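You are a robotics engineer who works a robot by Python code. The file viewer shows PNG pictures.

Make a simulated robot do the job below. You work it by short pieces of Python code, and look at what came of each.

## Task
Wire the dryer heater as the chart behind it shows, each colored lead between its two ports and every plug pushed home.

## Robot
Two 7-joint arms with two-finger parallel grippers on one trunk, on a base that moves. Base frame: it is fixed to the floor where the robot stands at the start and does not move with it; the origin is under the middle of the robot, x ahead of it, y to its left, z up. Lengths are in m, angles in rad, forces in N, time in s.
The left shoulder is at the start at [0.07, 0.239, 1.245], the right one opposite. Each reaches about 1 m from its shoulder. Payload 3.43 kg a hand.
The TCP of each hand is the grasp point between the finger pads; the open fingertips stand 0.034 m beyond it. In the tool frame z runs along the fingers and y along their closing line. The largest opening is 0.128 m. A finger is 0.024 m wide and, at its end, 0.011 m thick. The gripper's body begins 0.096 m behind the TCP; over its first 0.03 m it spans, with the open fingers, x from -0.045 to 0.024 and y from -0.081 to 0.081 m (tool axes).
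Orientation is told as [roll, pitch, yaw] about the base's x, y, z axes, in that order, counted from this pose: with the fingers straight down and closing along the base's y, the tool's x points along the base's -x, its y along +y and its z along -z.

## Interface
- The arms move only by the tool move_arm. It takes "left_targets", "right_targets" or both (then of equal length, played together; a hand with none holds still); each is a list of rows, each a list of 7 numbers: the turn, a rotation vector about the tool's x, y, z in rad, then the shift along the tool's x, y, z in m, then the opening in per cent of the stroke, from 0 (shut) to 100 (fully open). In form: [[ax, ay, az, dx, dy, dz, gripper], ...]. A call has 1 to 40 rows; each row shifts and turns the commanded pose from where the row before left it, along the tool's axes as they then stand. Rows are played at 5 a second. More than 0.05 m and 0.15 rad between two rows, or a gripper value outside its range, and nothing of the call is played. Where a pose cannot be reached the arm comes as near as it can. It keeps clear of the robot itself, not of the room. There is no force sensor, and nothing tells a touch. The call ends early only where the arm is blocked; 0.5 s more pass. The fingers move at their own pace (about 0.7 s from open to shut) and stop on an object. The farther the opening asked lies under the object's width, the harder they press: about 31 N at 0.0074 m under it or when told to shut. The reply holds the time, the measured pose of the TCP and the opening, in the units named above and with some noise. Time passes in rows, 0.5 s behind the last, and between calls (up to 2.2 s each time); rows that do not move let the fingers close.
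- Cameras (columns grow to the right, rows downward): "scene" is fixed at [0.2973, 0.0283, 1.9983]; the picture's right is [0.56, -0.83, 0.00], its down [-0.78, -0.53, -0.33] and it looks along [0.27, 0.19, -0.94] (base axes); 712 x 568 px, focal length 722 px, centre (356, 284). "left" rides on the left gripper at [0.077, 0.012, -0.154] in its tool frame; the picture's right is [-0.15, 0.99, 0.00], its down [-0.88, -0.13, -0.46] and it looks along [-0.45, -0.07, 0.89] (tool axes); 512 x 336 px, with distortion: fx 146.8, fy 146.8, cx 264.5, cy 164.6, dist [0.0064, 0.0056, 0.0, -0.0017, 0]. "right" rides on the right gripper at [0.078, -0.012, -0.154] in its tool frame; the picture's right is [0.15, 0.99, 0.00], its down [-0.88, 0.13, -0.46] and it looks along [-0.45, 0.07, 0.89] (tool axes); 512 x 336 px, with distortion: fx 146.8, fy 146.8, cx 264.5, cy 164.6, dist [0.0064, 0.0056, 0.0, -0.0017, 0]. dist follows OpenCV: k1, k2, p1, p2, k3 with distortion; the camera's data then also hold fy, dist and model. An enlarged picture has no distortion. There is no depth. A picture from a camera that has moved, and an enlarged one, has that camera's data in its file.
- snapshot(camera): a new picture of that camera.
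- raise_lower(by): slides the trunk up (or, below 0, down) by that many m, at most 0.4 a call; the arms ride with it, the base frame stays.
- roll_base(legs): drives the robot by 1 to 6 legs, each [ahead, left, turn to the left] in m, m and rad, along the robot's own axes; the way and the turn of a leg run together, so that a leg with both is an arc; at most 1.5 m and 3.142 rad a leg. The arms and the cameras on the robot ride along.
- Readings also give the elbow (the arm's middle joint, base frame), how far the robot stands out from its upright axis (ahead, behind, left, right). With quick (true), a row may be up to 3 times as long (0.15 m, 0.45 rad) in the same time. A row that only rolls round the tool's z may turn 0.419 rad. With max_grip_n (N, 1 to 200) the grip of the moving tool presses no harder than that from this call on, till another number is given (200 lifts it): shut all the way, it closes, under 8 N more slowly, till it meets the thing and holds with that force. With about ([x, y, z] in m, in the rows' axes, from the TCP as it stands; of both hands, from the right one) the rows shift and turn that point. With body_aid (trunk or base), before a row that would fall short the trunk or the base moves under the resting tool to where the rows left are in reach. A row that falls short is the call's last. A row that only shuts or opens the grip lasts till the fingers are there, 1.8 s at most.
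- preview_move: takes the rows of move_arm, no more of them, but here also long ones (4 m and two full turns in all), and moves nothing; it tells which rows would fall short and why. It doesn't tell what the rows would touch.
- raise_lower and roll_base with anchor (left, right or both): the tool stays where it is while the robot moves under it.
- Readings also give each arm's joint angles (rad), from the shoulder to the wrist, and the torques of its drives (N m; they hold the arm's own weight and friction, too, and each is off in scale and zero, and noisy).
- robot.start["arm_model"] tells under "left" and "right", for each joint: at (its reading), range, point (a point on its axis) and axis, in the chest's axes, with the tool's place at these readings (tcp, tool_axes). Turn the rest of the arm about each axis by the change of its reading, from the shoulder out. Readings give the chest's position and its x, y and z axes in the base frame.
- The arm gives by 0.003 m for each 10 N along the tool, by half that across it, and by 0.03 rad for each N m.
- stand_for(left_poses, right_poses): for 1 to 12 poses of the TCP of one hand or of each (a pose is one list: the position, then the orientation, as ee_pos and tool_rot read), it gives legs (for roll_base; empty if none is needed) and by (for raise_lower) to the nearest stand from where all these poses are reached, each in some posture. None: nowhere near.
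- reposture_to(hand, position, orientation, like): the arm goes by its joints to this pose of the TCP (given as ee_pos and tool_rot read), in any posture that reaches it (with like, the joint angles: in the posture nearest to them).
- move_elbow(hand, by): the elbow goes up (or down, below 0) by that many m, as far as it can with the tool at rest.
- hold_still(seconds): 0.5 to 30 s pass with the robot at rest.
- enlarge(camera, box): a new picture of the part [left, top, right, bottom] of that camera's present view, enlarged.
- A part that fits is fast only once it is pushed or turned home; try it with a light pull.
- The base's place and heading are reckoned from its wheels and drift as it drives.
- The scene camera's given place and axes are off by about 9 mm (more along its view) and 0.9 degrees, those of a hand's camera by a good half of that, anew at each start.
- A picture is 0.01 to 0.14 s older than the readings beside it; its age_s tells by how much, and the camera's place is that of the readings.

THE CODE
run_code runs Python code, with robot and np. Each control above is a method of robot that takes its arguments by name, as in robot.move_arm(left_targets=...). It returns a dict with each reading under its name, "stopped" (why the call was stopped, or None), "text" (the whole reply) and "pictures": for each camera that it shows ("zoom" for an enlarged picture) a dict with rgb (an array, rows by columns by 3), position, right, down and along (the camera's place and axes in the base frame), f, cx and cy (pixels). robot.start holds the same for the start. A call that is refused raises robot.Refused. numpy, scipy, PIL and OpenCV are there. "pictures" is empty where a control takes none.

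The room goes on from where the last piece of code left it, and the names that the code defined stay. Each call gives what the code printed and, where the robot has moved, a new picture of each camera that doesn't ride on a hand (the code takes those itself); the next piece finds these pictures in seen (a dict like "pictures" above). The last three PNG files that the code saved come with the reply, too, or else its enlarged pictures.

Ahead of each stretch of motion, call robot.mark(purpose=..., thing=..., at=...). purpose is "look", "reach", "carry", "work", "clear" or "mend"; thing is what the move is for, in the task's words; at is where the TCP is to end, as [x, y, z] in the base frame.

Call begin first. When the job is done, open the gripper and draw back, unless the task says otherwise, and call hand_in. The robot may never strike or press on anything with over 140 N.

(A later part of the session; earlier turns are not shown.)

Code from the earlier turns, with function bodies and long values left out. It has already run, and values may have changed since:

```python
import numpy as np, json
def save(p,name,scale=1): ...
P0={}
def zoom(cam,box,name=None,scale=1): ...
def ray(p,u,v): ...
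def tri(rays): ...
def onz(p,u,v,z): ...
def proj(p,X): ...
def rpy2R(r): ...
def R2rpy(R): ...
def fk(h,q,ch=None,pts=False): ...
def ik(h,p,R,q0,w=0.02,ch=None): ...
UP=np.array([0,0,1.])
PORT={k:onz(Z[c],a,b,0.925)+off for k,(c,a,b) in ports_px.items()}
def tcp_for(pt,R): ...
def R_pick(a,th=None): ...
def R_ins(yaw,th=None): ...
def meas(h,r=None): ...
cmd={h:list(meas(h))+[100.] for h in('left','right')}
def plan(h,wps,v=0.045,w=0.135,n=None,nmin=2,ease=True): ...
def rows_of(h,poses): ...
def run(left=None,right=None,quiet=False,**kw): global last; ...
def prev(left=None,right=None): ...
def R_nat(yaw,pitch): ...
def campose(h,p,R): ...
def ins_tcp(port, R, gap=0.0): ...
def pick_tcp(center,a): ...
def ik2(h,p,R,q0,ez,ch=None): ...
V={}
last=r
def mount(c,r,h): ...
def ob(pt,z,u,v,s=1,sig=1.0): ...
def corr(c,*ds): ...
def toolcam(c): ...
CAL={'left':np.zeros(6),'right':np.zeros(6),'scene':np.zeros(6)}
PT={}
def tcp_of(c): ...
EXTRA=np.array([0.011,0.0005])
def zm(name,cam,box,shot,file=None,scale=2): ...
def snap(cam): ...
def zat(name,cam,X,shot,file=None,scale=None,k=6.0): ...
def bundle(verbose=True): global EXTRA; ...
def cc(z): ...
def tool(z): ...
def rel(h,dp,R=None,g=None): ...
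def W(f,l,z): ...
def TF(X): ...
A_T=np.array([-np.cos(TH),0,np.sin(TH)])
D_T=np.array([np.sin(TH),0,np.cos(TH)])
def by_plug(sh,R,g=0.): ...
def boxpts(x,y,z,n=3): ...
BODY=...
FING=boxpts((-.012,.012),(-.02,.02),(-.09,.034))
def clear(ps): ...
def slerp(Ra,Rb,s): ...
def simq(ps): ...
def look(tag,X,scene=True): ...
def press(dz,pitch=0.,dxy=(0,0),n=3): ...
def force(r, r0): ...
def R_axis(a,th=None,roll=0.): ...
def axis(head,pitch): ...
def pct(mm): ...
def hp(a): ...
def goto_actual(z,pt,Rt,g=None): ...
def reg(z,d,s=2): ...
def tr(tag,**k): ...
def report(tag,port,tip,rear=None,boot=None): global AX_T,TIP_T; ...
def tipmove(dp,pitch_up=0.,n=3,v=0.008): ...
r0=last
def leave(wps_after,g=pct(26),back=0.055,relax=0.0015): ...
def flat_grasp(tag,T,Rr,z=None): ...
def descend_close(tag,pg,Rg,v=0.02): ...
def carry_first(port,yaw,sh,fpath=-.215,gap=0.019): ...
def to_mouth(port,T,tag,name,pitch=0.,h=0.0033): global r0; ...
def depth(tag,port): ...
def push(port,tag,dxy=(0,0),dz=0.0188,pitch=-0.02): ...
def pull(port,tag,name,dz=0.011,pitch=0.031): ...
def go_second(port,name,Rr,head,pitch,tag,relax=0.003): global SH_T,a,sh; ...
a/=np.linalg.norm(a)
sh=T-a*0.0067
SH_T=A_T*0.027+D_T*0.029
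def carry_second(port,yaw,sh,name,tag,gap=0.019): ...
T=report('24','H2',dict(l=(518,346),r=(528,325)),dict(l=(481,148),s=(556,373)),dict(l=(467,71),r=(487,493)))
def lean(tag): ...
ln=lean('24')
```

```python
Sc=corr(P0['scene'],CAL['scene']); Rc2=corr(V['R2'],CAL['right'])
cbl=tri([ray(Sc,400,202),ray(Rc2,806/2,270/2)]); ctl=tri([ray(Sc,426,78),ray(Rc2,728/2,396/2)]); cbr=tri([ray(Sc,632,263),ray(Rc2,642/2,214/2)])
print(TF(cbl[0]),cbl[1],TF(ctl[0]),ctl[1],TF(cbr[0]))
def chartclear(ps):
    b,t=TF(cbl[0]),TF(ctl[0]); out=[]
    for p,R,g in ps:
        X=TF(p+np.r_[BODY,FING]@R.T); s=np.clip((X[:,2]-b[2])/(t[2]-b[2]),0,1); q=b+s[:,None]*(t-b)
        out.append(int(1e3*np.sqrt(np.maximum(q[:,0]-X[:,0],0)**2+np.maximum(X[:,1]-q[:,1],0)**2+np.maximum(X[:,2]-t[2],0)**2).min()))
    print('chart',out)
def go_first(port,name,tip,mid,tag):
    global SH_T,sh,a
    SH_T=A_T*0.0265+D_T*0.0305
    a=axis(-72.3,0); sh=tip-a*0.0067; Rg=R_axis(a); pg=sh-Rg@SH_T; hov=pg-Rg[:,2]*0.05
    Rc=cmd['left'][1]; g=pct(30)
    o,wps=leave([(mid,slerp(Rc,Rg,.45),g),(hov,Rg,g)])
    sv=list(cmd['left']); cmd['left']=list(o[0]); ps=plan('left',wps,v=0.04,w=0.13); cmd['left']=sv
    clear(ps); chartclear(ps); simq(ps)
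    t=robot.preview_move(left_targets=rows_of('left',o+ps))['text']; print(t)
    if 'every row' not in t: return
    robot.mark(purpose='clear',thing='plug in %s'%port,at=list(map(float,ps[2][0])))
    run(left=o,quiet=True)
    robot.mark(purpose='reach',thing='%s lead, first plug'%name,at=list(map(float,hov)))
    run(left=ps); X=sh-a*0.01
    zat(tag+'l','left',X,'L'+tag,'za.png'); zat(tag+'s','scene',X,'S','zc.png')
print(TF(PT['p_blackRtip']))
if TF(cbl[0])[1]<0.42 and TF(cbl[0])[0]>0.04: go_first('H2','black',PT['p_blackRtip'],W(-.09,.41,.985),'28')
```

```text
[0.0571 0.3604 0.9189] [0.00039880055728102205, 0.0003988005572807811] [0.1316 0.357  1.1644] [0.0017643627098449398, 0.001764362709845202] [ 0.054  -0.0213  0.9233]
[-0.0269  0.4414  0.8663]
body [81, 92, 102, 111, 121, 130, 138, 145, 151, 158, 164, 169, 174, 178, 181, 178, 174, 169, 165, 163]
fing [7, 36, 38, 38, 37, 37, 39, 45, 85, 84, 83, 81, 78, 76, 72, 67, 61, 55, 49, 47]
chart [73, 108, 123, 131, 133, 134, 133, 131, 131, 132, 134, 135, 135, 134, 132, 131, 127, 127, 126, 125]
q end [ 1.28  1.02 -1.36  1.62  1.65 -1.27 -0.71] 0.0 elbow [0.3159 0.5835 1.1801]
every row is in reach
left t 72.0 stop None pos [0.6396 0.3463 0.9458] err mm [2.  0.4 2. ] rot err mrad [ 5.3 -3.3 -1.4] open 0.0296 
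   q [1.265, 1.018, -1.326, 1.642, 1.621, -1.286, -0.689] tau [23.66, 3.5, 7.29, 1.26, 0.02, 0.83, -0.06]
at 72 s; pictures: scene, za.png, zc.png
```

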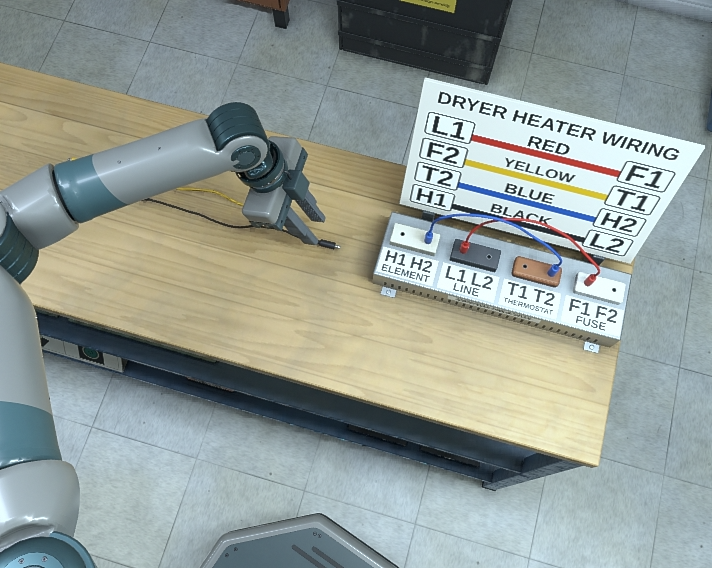

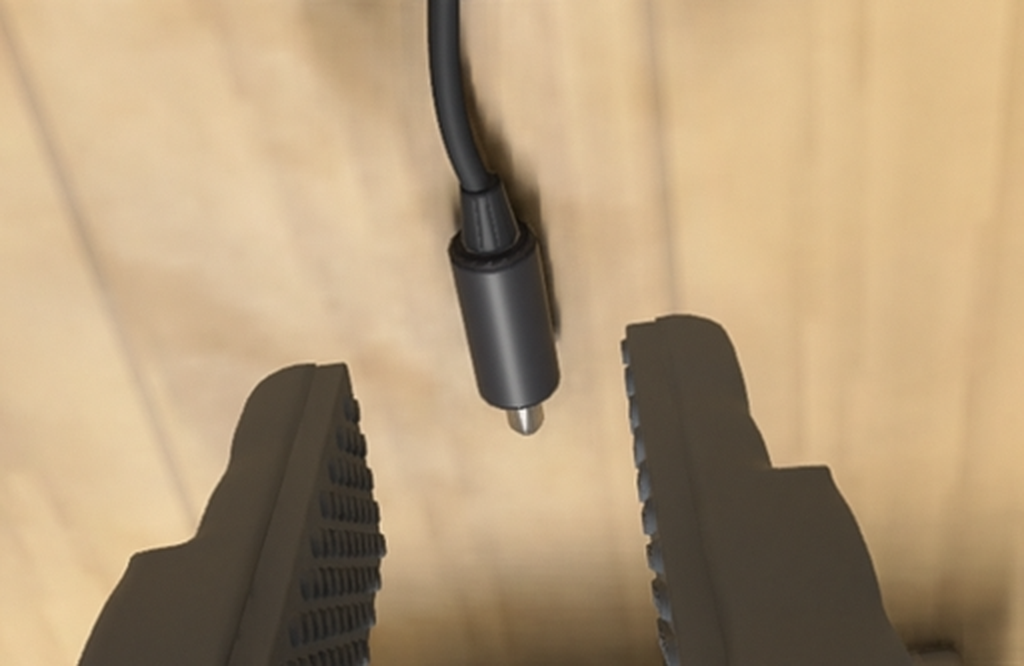

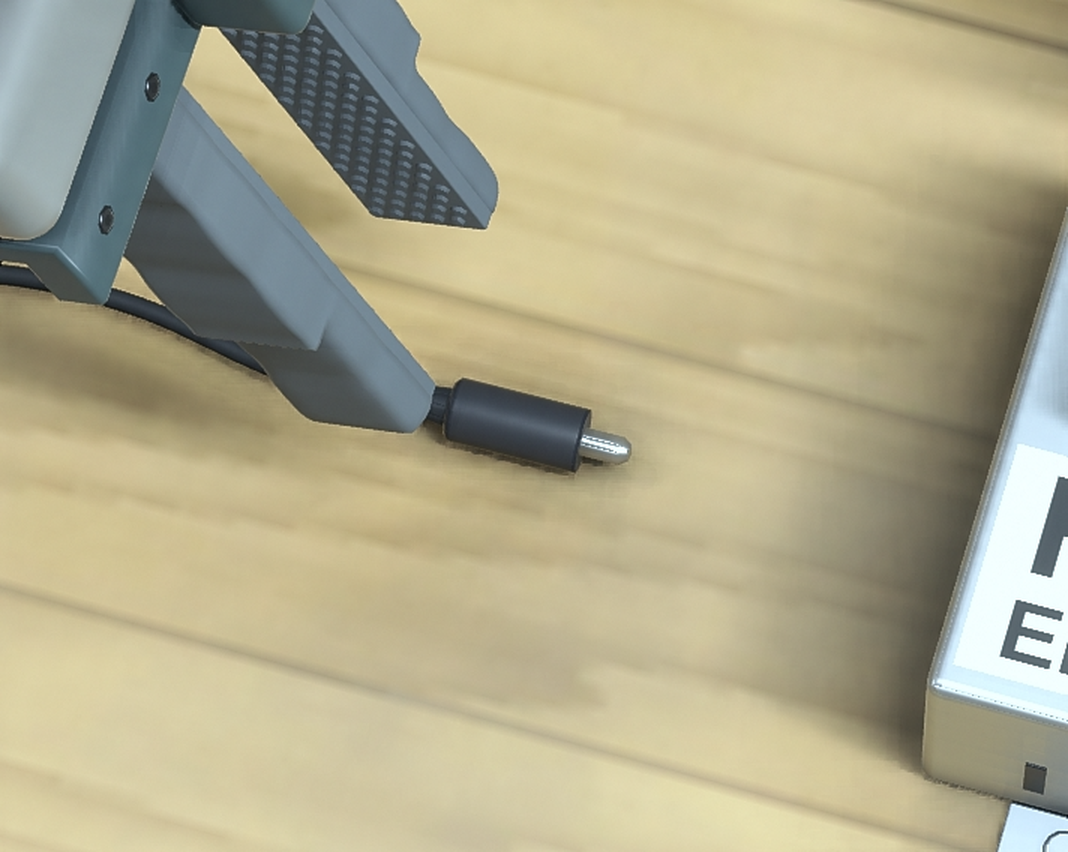

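```python
T,e=tr('28',l=(525,417),s=(617,449)); Rr,e2=tr('28',l=(492,246),s=(454,409)); print(T,e,Rr,e2,hp(T-Rr),np.linalg.norm(T-Rr))
p,R=tool('28l'); print('fingertip',proj(cc('28s'),p+R@[-EXTRA[0],.0148+EXTRA[1],.034])*1.5,'seen 487,229', p-cmd['left'][0])
zc=(T[2]+Rr[2])/2
sh,Rg,pg=flat_grasp('28',T,Rr,max(zc,0.8658))
if abs(zc-0.8663)<0.002:
    robot.mark(purpose='reach',thing='black lead, first plug',at=list(map(float,pg)))
    r=descend_close('28',pg,Rg)
    zat('29l','left',sh,'L29','za.png'); zat('29s','scene',sh,'S','zc.png'); print(tool('29l')[0]-pg)
```

```text
[0.6528 0.2979 0.8666] [0.09 0.09] [0.6426 0.3279 0.8669] [0.15 0.15] (np.float64(-71.22874018450044), np.float64(-0.6644093550433252)) 0.03164688684842693
fingertip [488.8414 233.8025] seen 487,229 [-0.0006 -0.0008  0.001 ]
delta [ 0.0051 -0.0158 -0.0476]
body [157, 146, 132, 121, 115]
fing [41, 30, 16, 5, -1]
left t 74.8 stop None pos [0.6431 0.3305 0.8961] err mm [ 0.4  0.5 -0.1] rot err mrad [2.  0.7 0.2] open 0.0106 
   q [1.194, 0.969, -1.34, 1.609, 1.567, -1.215, -0.667] tau [24.33, 3.56, 7.72, 1.16, -0.11, 0.74, -0.01]
[ 0.0005 -0.0006 -0.001 ]
at 75 s; pictures: scene, za.png, zc.png
```

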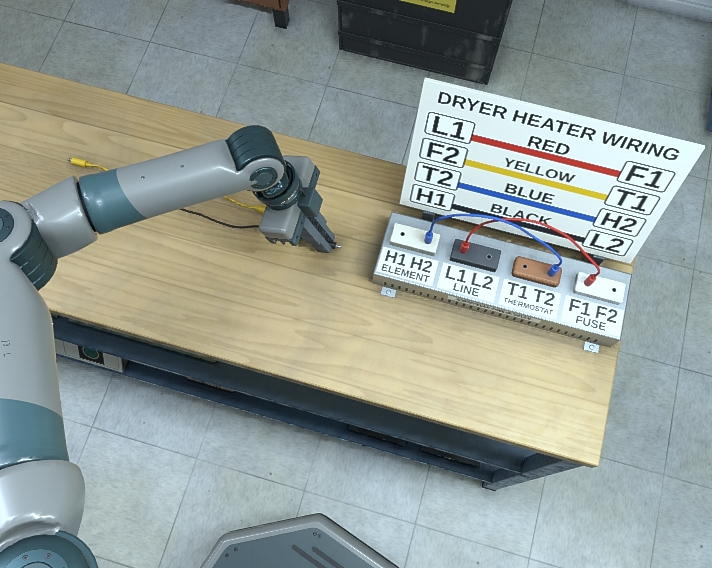

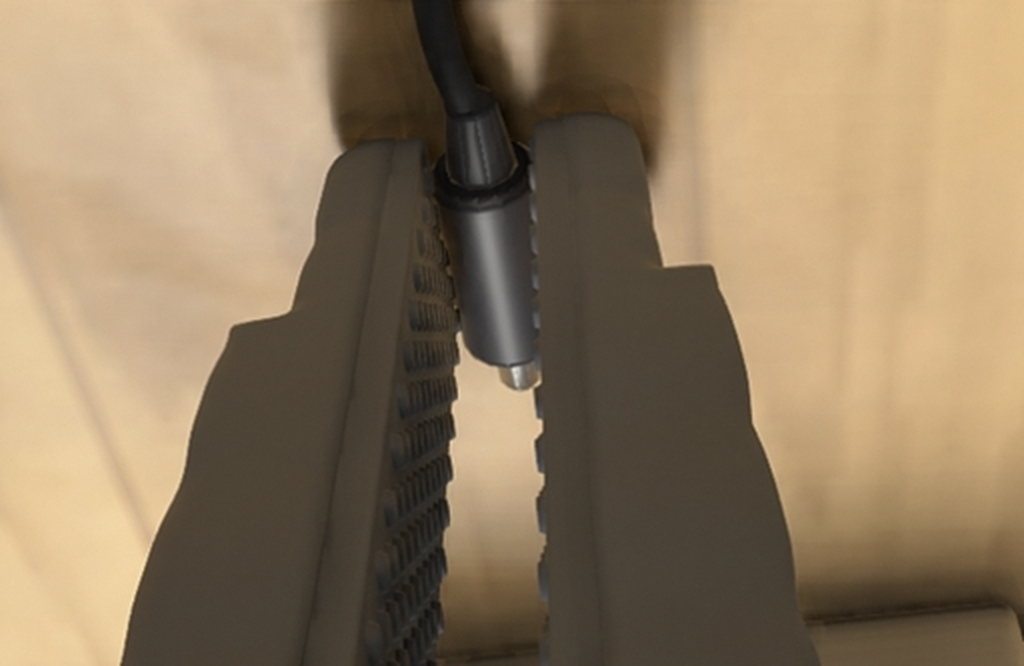

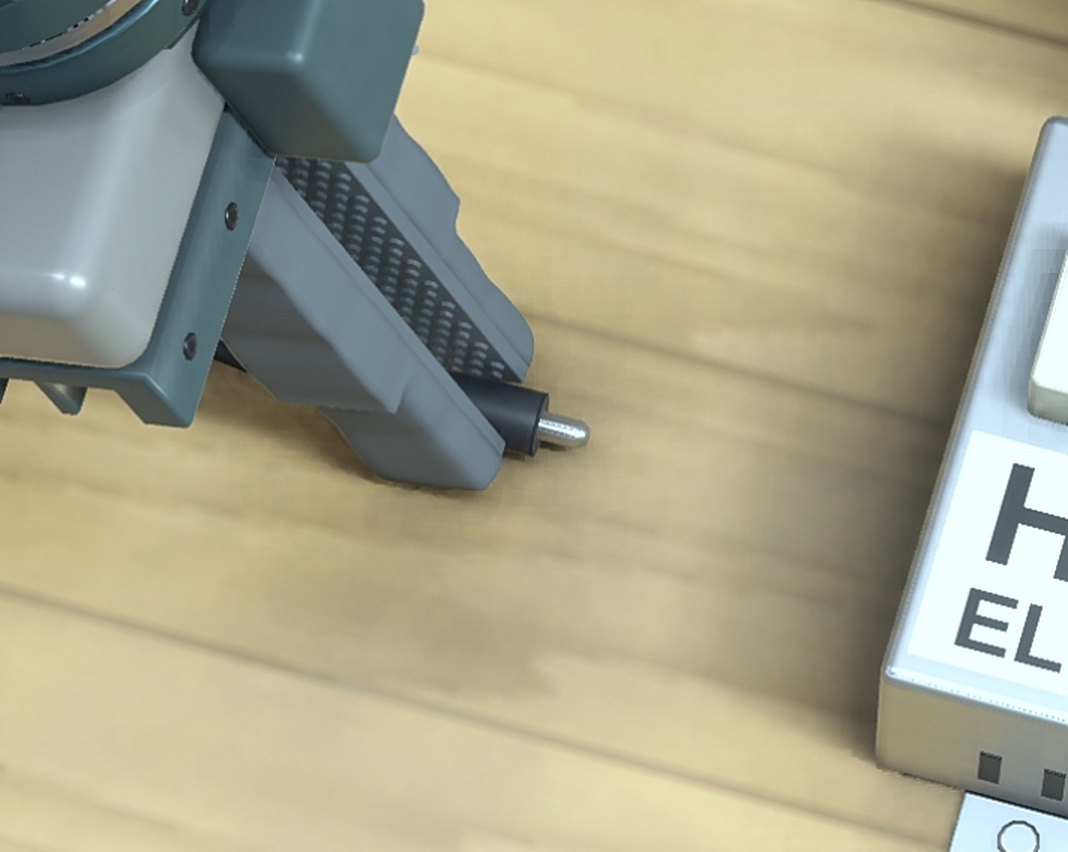

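```python
Ri=R_ins(np.radians(11)); Rc=cmd['left'][1]; tf=TF(sh); lp=TF(PORT['L2'])[1]; zp=PORT['L2'][2]; print(tf,lp)
wps=[by_plug(W(tf[0]-.015,tf[1]-.002,.895),slerp(Rc,Ri,.05)),by_plug(W(-.125,.425,.92),slerp(Rc,Ri,.25)),by_plug(W(-.205,.33,.935),slerp(Rc,Ri,.55)),
     by_plug(W(-.185,lp+.02,.955),slerp(Rc,Ri,.85)),by_plug(W(-.06,lp,.96),Ri),by_plug(W(0,lp,zp+.019),Ri)]
ps=plan('left',wps,v=0.038,w=0.125); print(len(ps)); clear(ps); chartclear(ps); simq(ps)
t=robot.preview_move(left_targets=rows_of('left',ps))['text']; print(t)
if 'every row' in t:
    robot.mark(purpose='carry',thing='black lead, first plug to L2',at=list(map(float,ps[-1][0])))
    r=run(left=ps); look('30',PORT['L2']+UP*0.015)
```

```text
[-0.0271  0.448   0.8667] 0.19934865464785256
22
body [128, 147, 156, 161, 164, 163, 160, 155, 151, 147, 143, 140, 139, 137, 133, 127, 121, 117, 113, 110, 102, 98]
fing [12, 32, 42, 50, 55, 59, 61, 64, 66, 69, 72, 76, 81, 86, 91, 94, 97, 99, 51, 51, 26, 21]
chart [114, 120, 132, 153, 172, 186, 199, 213, 228, 242, 251, 257, 261, 262, 259, 250, 224, 187, 150, 113, 81, 65]
q end [ 1.77  0.09 -2.41  1.85  0.43 -1.51 -0.69] 0.0 elbow [0.498  0.2541 1.3047]
every row is in reach
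left t 79.7 stop None pos [0.7233 0.0682 0.9738] err mm [ 1.3 -1.4  0.6] rot err mrad [ 2.8 -1.8 -3.8] open 0.0106 
   q [1.653, 0.188, -2.243, 1.855, 0.332, -1.585, -0.866] tau [28.66, -0.31, 6.24, -1.21, -0.99, -0.25, 0.0]
tool [0.7226 0.0671 0.9727] vs cmd [ 0.6 -2.5 -0.6] [ 2.6  0.2 -2.4]
at 81 s; pictures: scene, za.png, zb.png, zc.png
```

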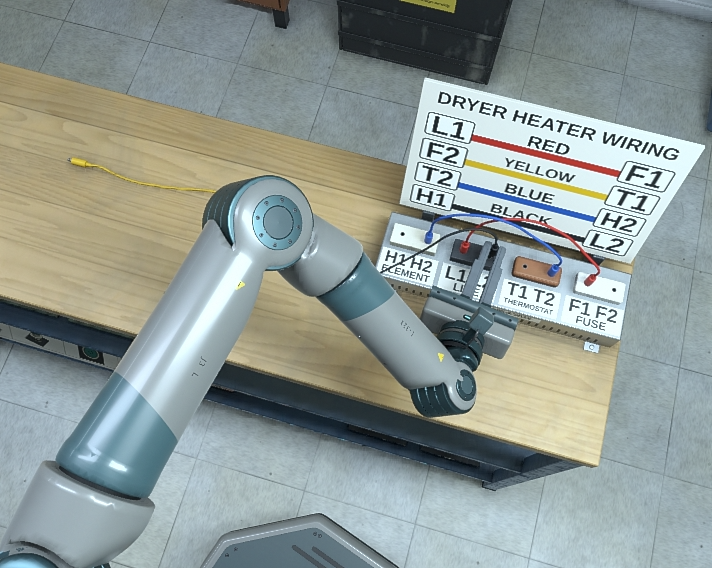

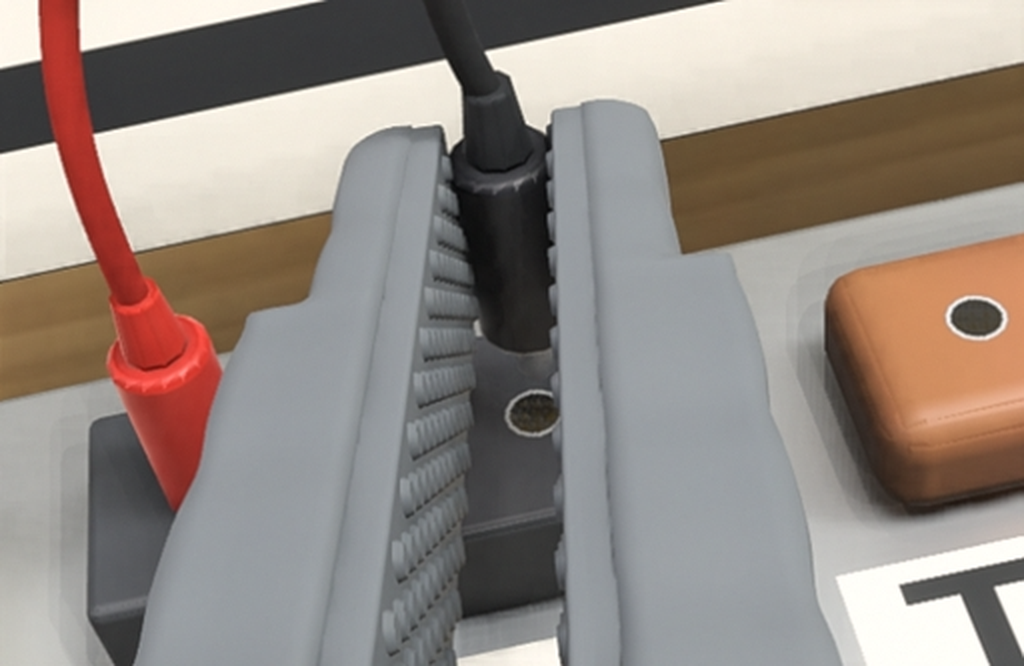

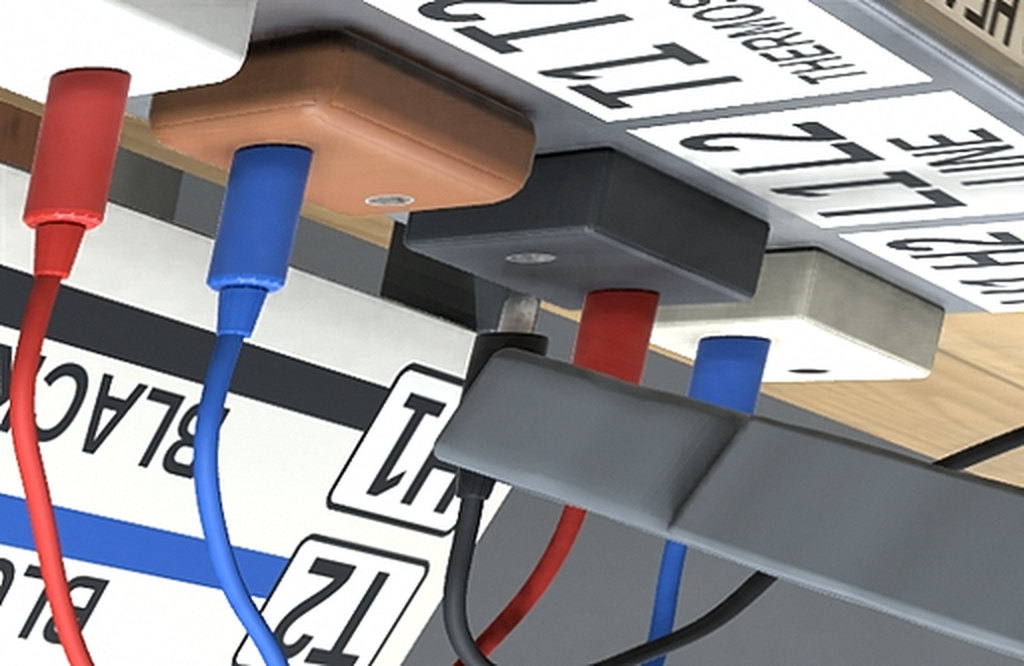

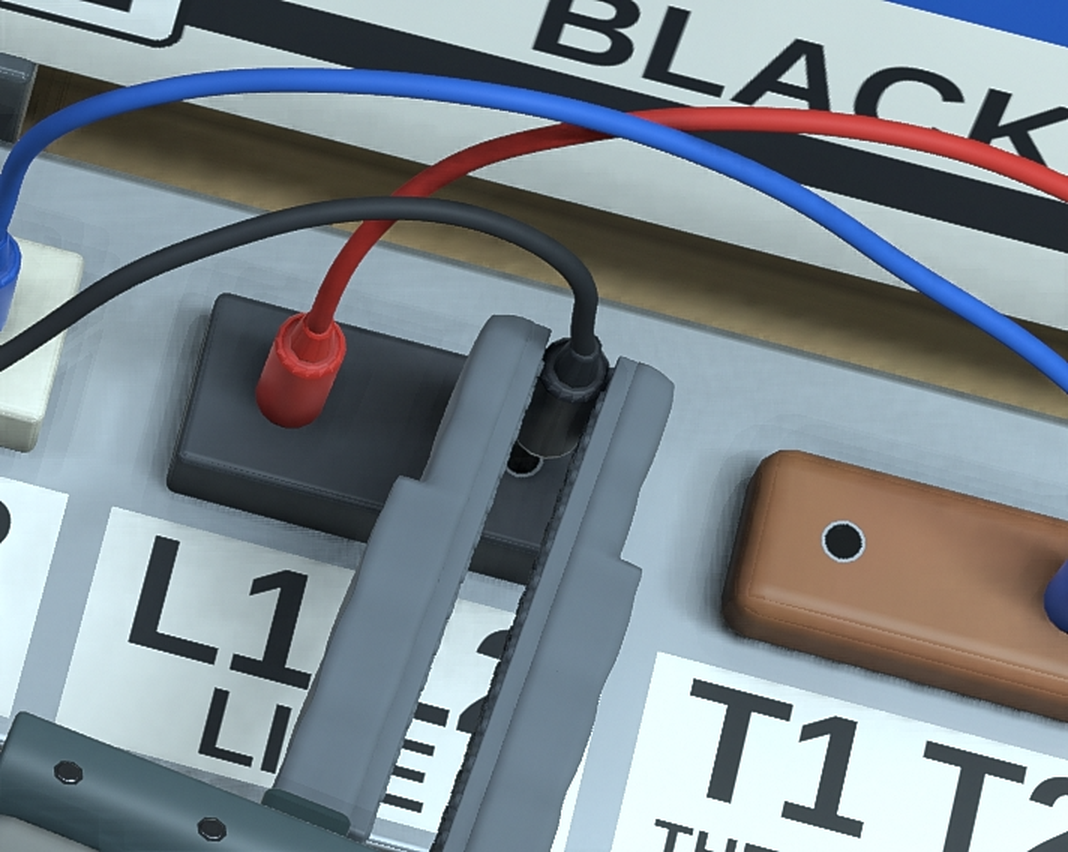

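```python
reg('30l',dict(L2=(535,413),T1=(977,318)))
reg('30r',dict(T1=(390,200),L2=(531,257),H1=(808,371)))
T=report('30','L2',dict(l=(536,358),r=(521,305)),dict(l=(499,160),s=(575,369)),dict(l=(486,83),r=(473,492)))
ln=lean('30')
if np.linalg.norm((T-PORT['L2'])[:2])<0.004 and abs(ln)<0.08: to_mouth('L2',T+[0.0004,0,0],'31','black',-0.5*ln)
```

```text
30l reg [-0.6  0.   0.1 -0.  -1.2 -0.3] res [-0.   0.2 -0.1 -0.2]
30r reg [-0.1  0.9  0.3 -2.4  0.7  0.7] res [-0.5  0.4  0.3  0.4  0.2 -0.6]
tip-port mm [-0.  -1.5 10.5] [0.06 0.06] tool [-22.1  -0.2  40.1]
rear [ 0.9 -1.6 42.2] [0.07 0.07] len 31.7 tool [ 8.  -0.1 30.1]
boot [ 1.6 -1.4 51.6] [0.65 0.65] len 41.1 tool [17.  -0.2 27.5]
axis in base [-0.0338 -0.0032 -0.9994] angle in tool 18.03745803314312
lean fwd -0.03377099592126207
move [-0.3869  1.5454 -7.1994]
left t 82.0 stop None pos [0.7218 0.0699 0.967 ] err mm [ 0.8 -1.1  1.5] rot err mrad [ 3.  -1.9 -3.8] open 0.0106 
   q [1.609, 0.208, -2.211, 1.852, 0.283, -1.613, -0.895] tau [29.25, -0.65, 5.78, -0.39, -0.99, -0.24, -0.06]
tool [0.7213 0.0684 0.9655] vs cmd [ 0.3 -2.6 -0. ] [ 3.2  0.3 -3.7]
tip vs port [-0.7 -1.   3.8] axis [-0.0174 -0.0001 -0.9998]
at 82 s; pictures: scene, za.png, zb.png
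```

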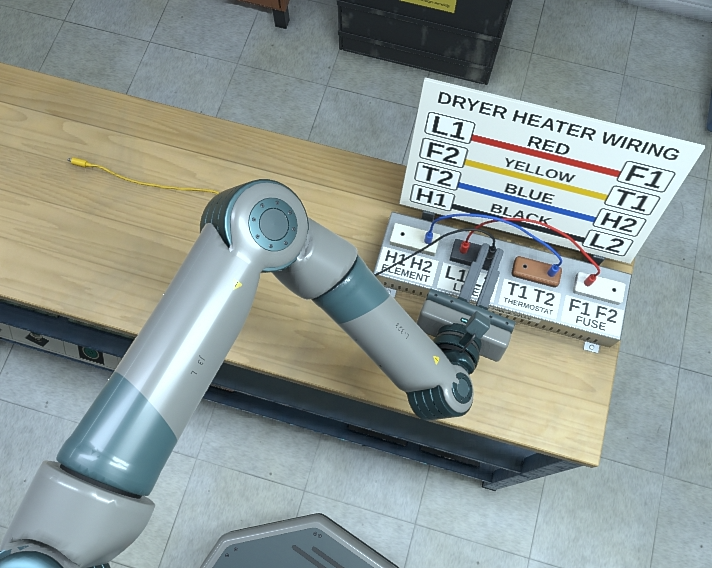

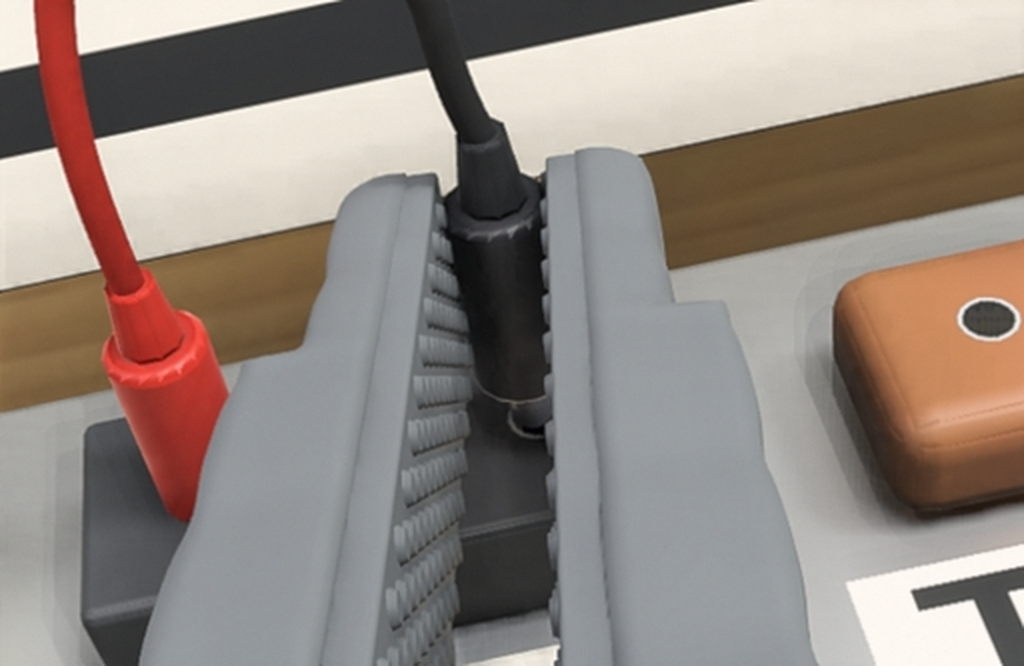

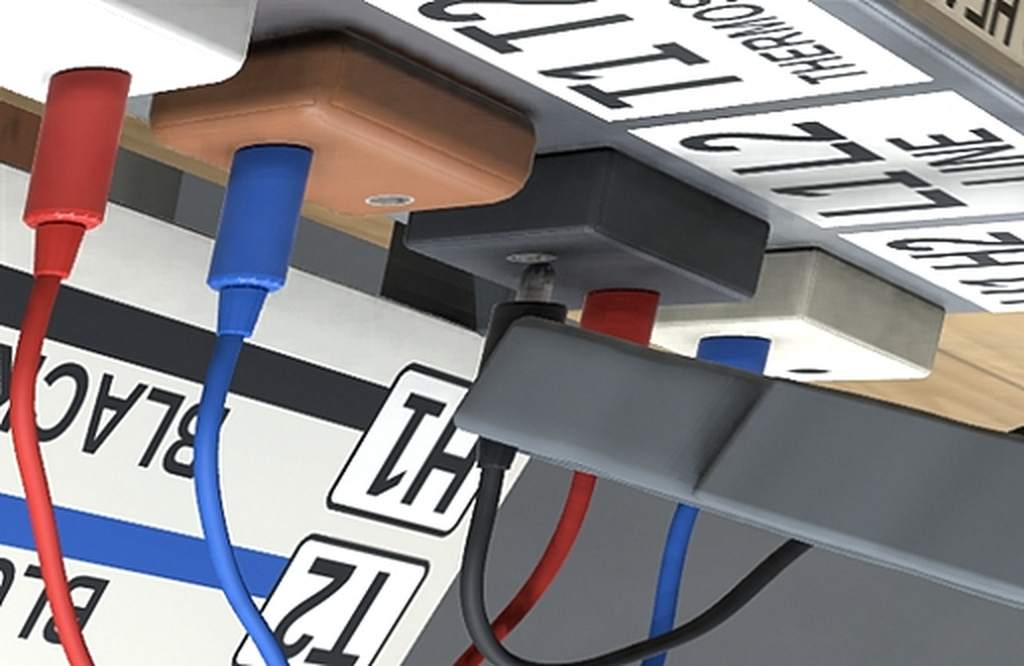

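```python
reg('31l',dict(L2=(538,416),T1=(989,319)))
reg('31r',dict(T1=(390,200),L2=(531,257),H1=(808,371)))
T=report('31','L2',dict(l=(531,407),r=(540,274)),None,dict(l=(481,132),r=(494,463)))
```

```text
31l reg [-0.9  0.6  0.1 -1.1 -1.8 -0.2] res [-0.1  0.2 -0.1 -0.1]
31r reg [-0.1  0.8  0.2 -2.3  0.8  0.8] res [-0.5  0.4  0.3  0.4  0.2 -0.5]
tip-port mm [-1.8  0.1  3.6] [0.1 0.1] tool [-22.1  -0.1  39.6]
boot [-0.8  0.  44.8] [0.5 0.5] len 41.2 tool [17.2 -0.1 27. ]
axis in base [-0.0244 -0.0002 -0.9997] angle in tool 17.68703446262746
at 82 s; pictures: none, as the robot has not moved
```

```python
def push(port,tag,dxy=(0,0),dz=0.0188,pitch=-0.02):
    w1=tipmove([dxy[0],dxy[1],-0.0006],0); w2=tipmove([dxy[0],dxy[1],-dz],pitch)
    sv=list(cmd['left']); cmd['left']=list(w1); ps=plan('left',[w2],v=0.005); cmd['left']=sv
    run(left=[w1]+ps); print('force',force(last,r0))
    look(tag,PORT[port]+UP*0.015,scene=False); depth(tag,port)
push('L2','32',(0.0015,0.0),0.0193,-0.012)
```

```text
left t 83.8 stop None pos [0.7216 0.0711 0.9543] err mm [-1.3 -0.   7.7] rot err mrad [  4.7 -22.9  -5.4] open 0.0105 
   q [1.585, 0.204, -2.222, 1.824, 0.253, -1.602, -0.887] tau [18.89, 0.45, 1.69, -0.82, 1.74, 1.96, -0.12]
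force [  5.1751   0.779  -16.3296]
tool [0.7226 0.0702 0.9528] vs cmd [-0.3 -0.9  6.3] [  5.8 -20.4  -7.6]
tip vs port [ 0.5  0.5 -8.4] axis [-0.0144 -0.0008 -0.9999]
at 84 s; pictures: scene, za.png, zb.png
```

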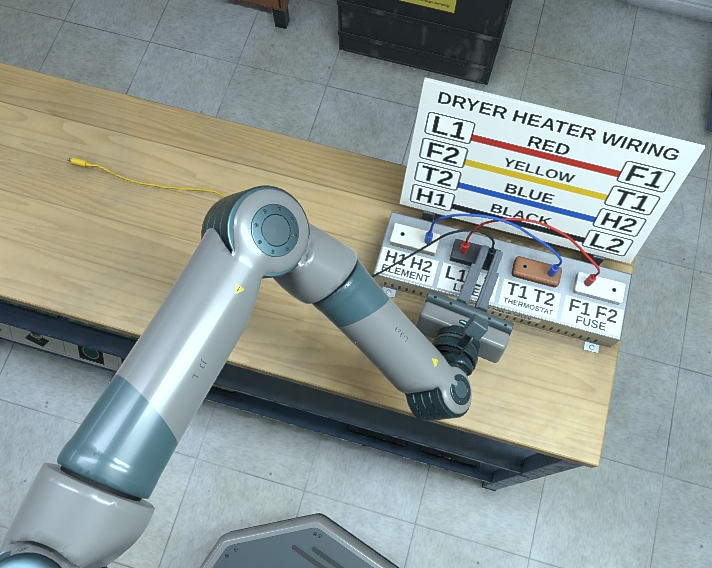

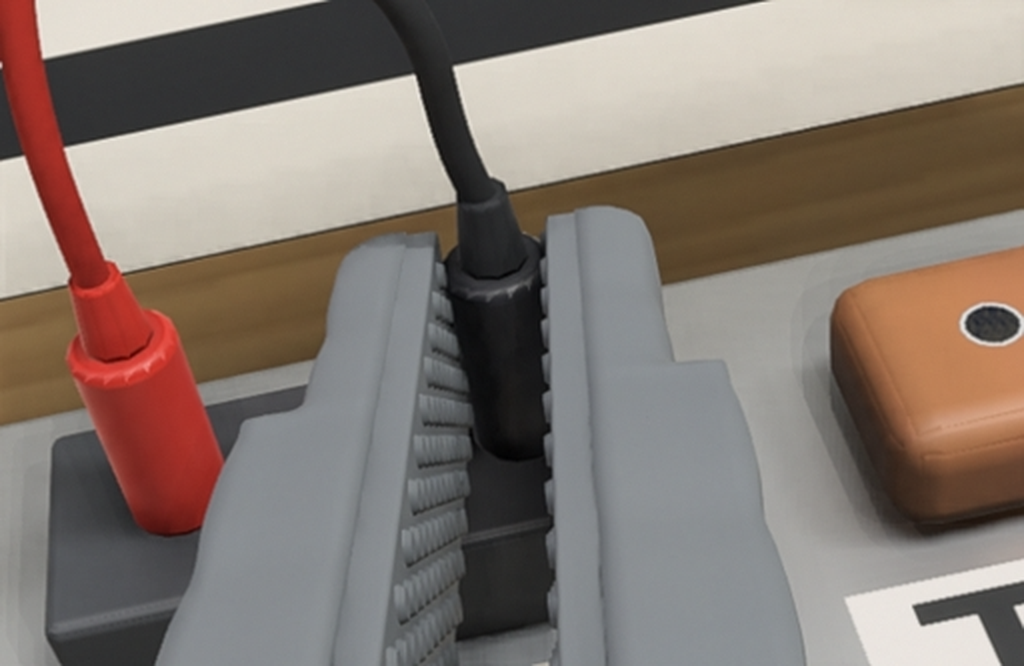

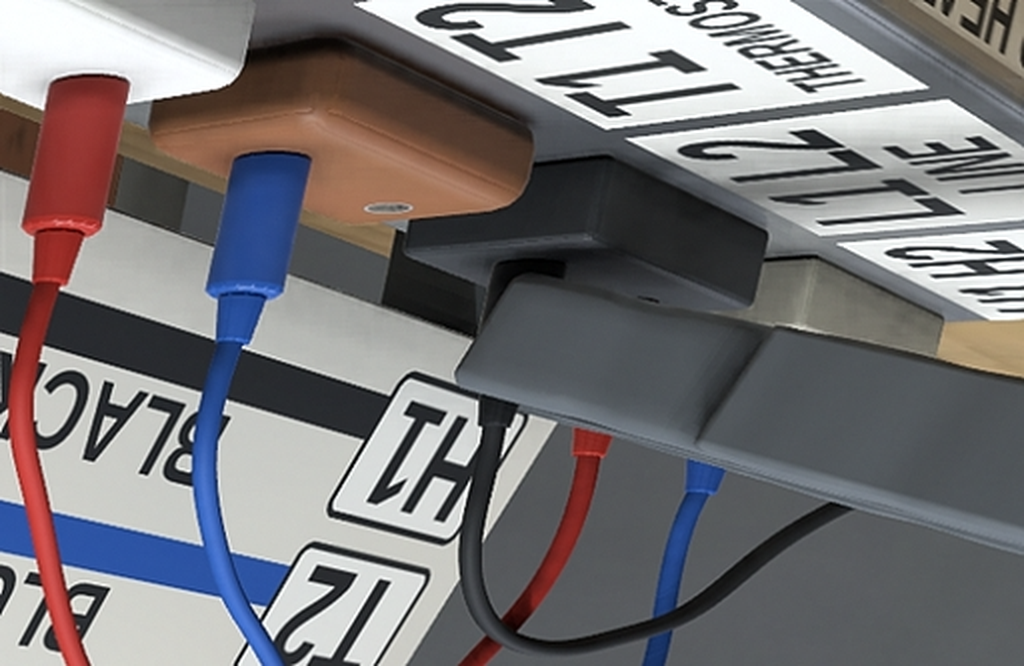

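```python
pull('L2','33','black',0.0100,0.028)
zm('33t','right',[427,92,512,148],'R33','zc.png',2)
```

```text
left t 84.7 stop None pos [0.7214 0.071  0.9542] err mm [-0.6  0.1 -1.5] rot err mrad [ 1.2  1.9 -5.6] open 0.0105 
   q [1.585, 0.204, -2.224, 1.834, 0.248, -1.616, -0.885] tau [29.43, 0.5, 5.21, -0.97, -0.48, -1.36, -0.1]
force [-2.9502  3.3621  2.0166]
tool [0.7216 0.0697 0.9538] vs cmd [-0.4 -1.3 -2. ] [ 1.8  2.1 -6.5]
tip vs port [-0.4  0.  -7.3] axis [-0.0094  0.0004 -1.    ]
at 85 s; pictures: scene, za.png, zb.png, zc.png
```

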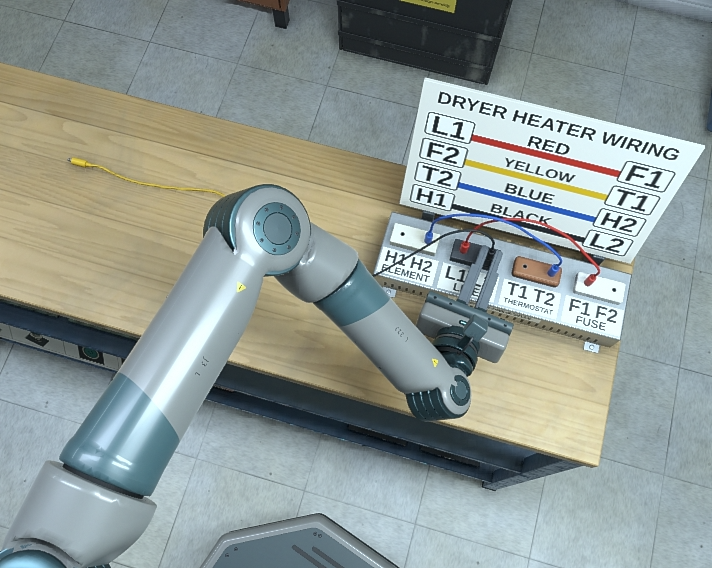

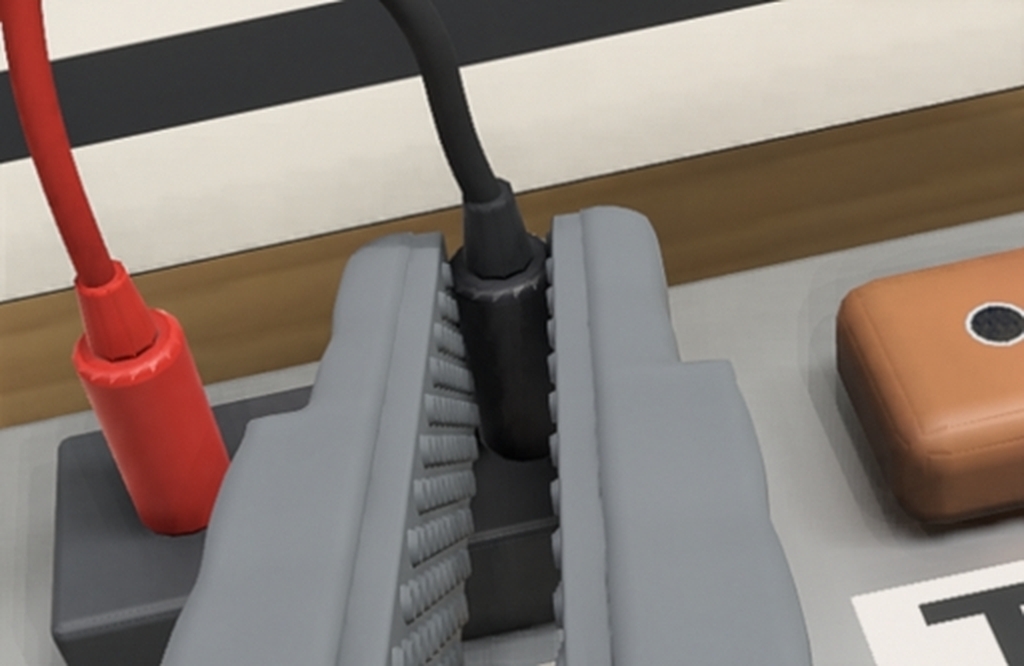

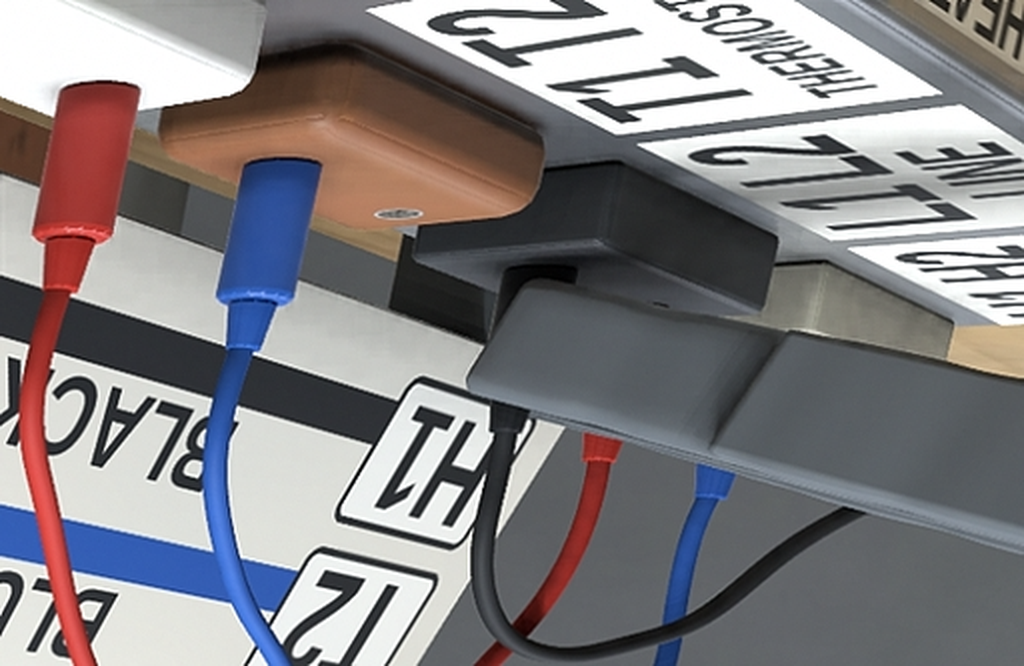

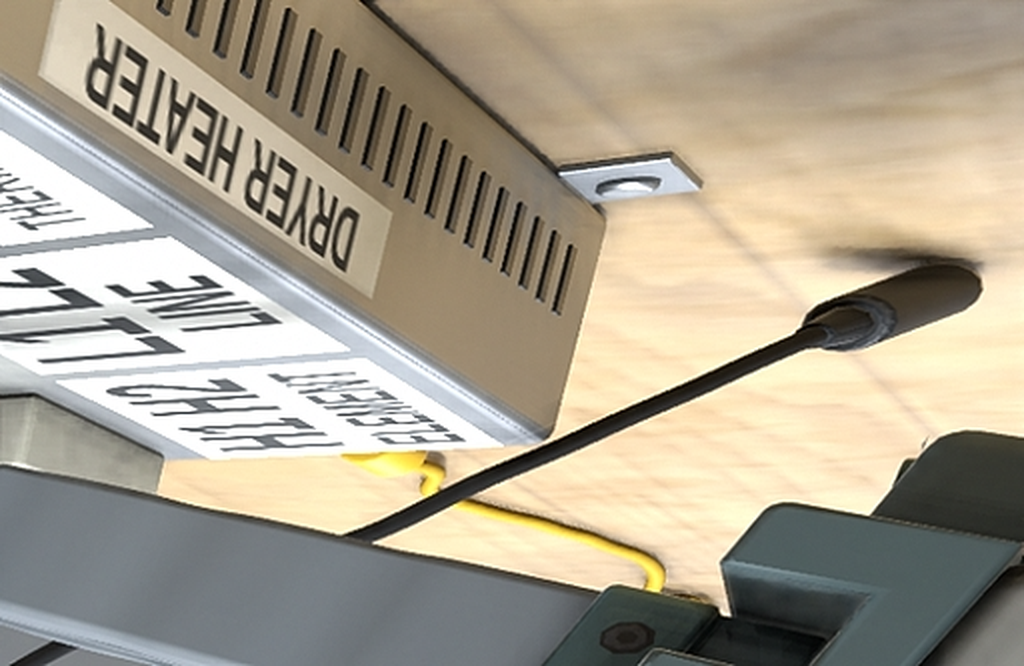

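```python
c=cc('33t')
for zs in(0.8645,0.8655):
    S_=onz(c,940/2,288/2,zs); o,d=ray(c,849/2,322/2); b=(S_-o)@d; h2=0.025**2-np.linalg.norm(S_-o-b*d)**2
    Rr=o+d*(b-np.sqrt(max(h2,0))); print(TF(S_),TF(Rr),hp(S_-Rr))
for hd in(120,125,130):
    a=axis(hd,-24); Rg=R_axis(a); pg=S_-Rg@(A_T*0.027+D_T*0.029)
    print(hd,ik2('left',pg,Rg,np.array([1.7,0.6,-2,1.8,1.6,-1.1,-2.7]),1.3))
```

```text
[-0.1041  0.4412  0.8645] [-0.0973  0.4199  0.8756] (np.float64(125.41802307186748), np.float64(-26.319080240722815))
[-0.1047  0.4372  0.8655] [-0.0979  0.4158  0.8766] (np.float64(125.23631418994593), np.float64(-26.251118921666666))
120 (array([ 1.9319,  0.6423, -2.439 ,  1.9203,  1.564 , -0.8113, -2.972 ]), np.float64(0.25222958317842503))
125 (array([ 1.8375,  0.716 , -2.2757,  1.8814,  1.5666, -0.9451, -2.972 ]), np.float64(0.13214678759649728))
130 (array([ 1.7921,  0.7439, -2.2021,  1.8413,  1.596 , -0.9986, -2.972 ]), np.float64(0.00034495026972534087))
at 85 s; pictures: none, as the robot has not moved
```

```python
mid=W(-.1007,.4305,0.870); Rr=mid-axis(135,-25)*0.0125
go_second('L2','black',Rr,135,-25,'34',relax=0.0015)
```

```text
body [80, 90, 108, 128, 147, 161, 172, 181, 190, 198, 205, 211, 209, 198, 192]
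fing [8, 36, 44, 102, 108, 111, 109, 107, 105, 102, 100, 97, 89, 73, 66]
q end [ 1.98  0.77 -2.31  1.92  1.7  -0.97 -2.92] 0.0 elbow [0.3808 0.5143 1.3578]
every row is in reach
left t 89.8 stop None pos [0.5846 0.2691 0.9625] err mm [2.1 0.6 0.7] rot err mrad [ 3.   3.  -0.2] open 0.0275 
   q [1.876, 0.813, -2.143, 1.913, 1.635, -1.096, -2.896] tau [24.51, -5.19, 7.09, -2.02, -0.18, 0.54, -0.02]
tool [0.5834 0.2688 0.9628] vs cmd [0.9 0.3 1. ] [ 3.4  4.2 -0.3]
at 90 s; pictures: scene, za.png, zb.png, zc.png
```

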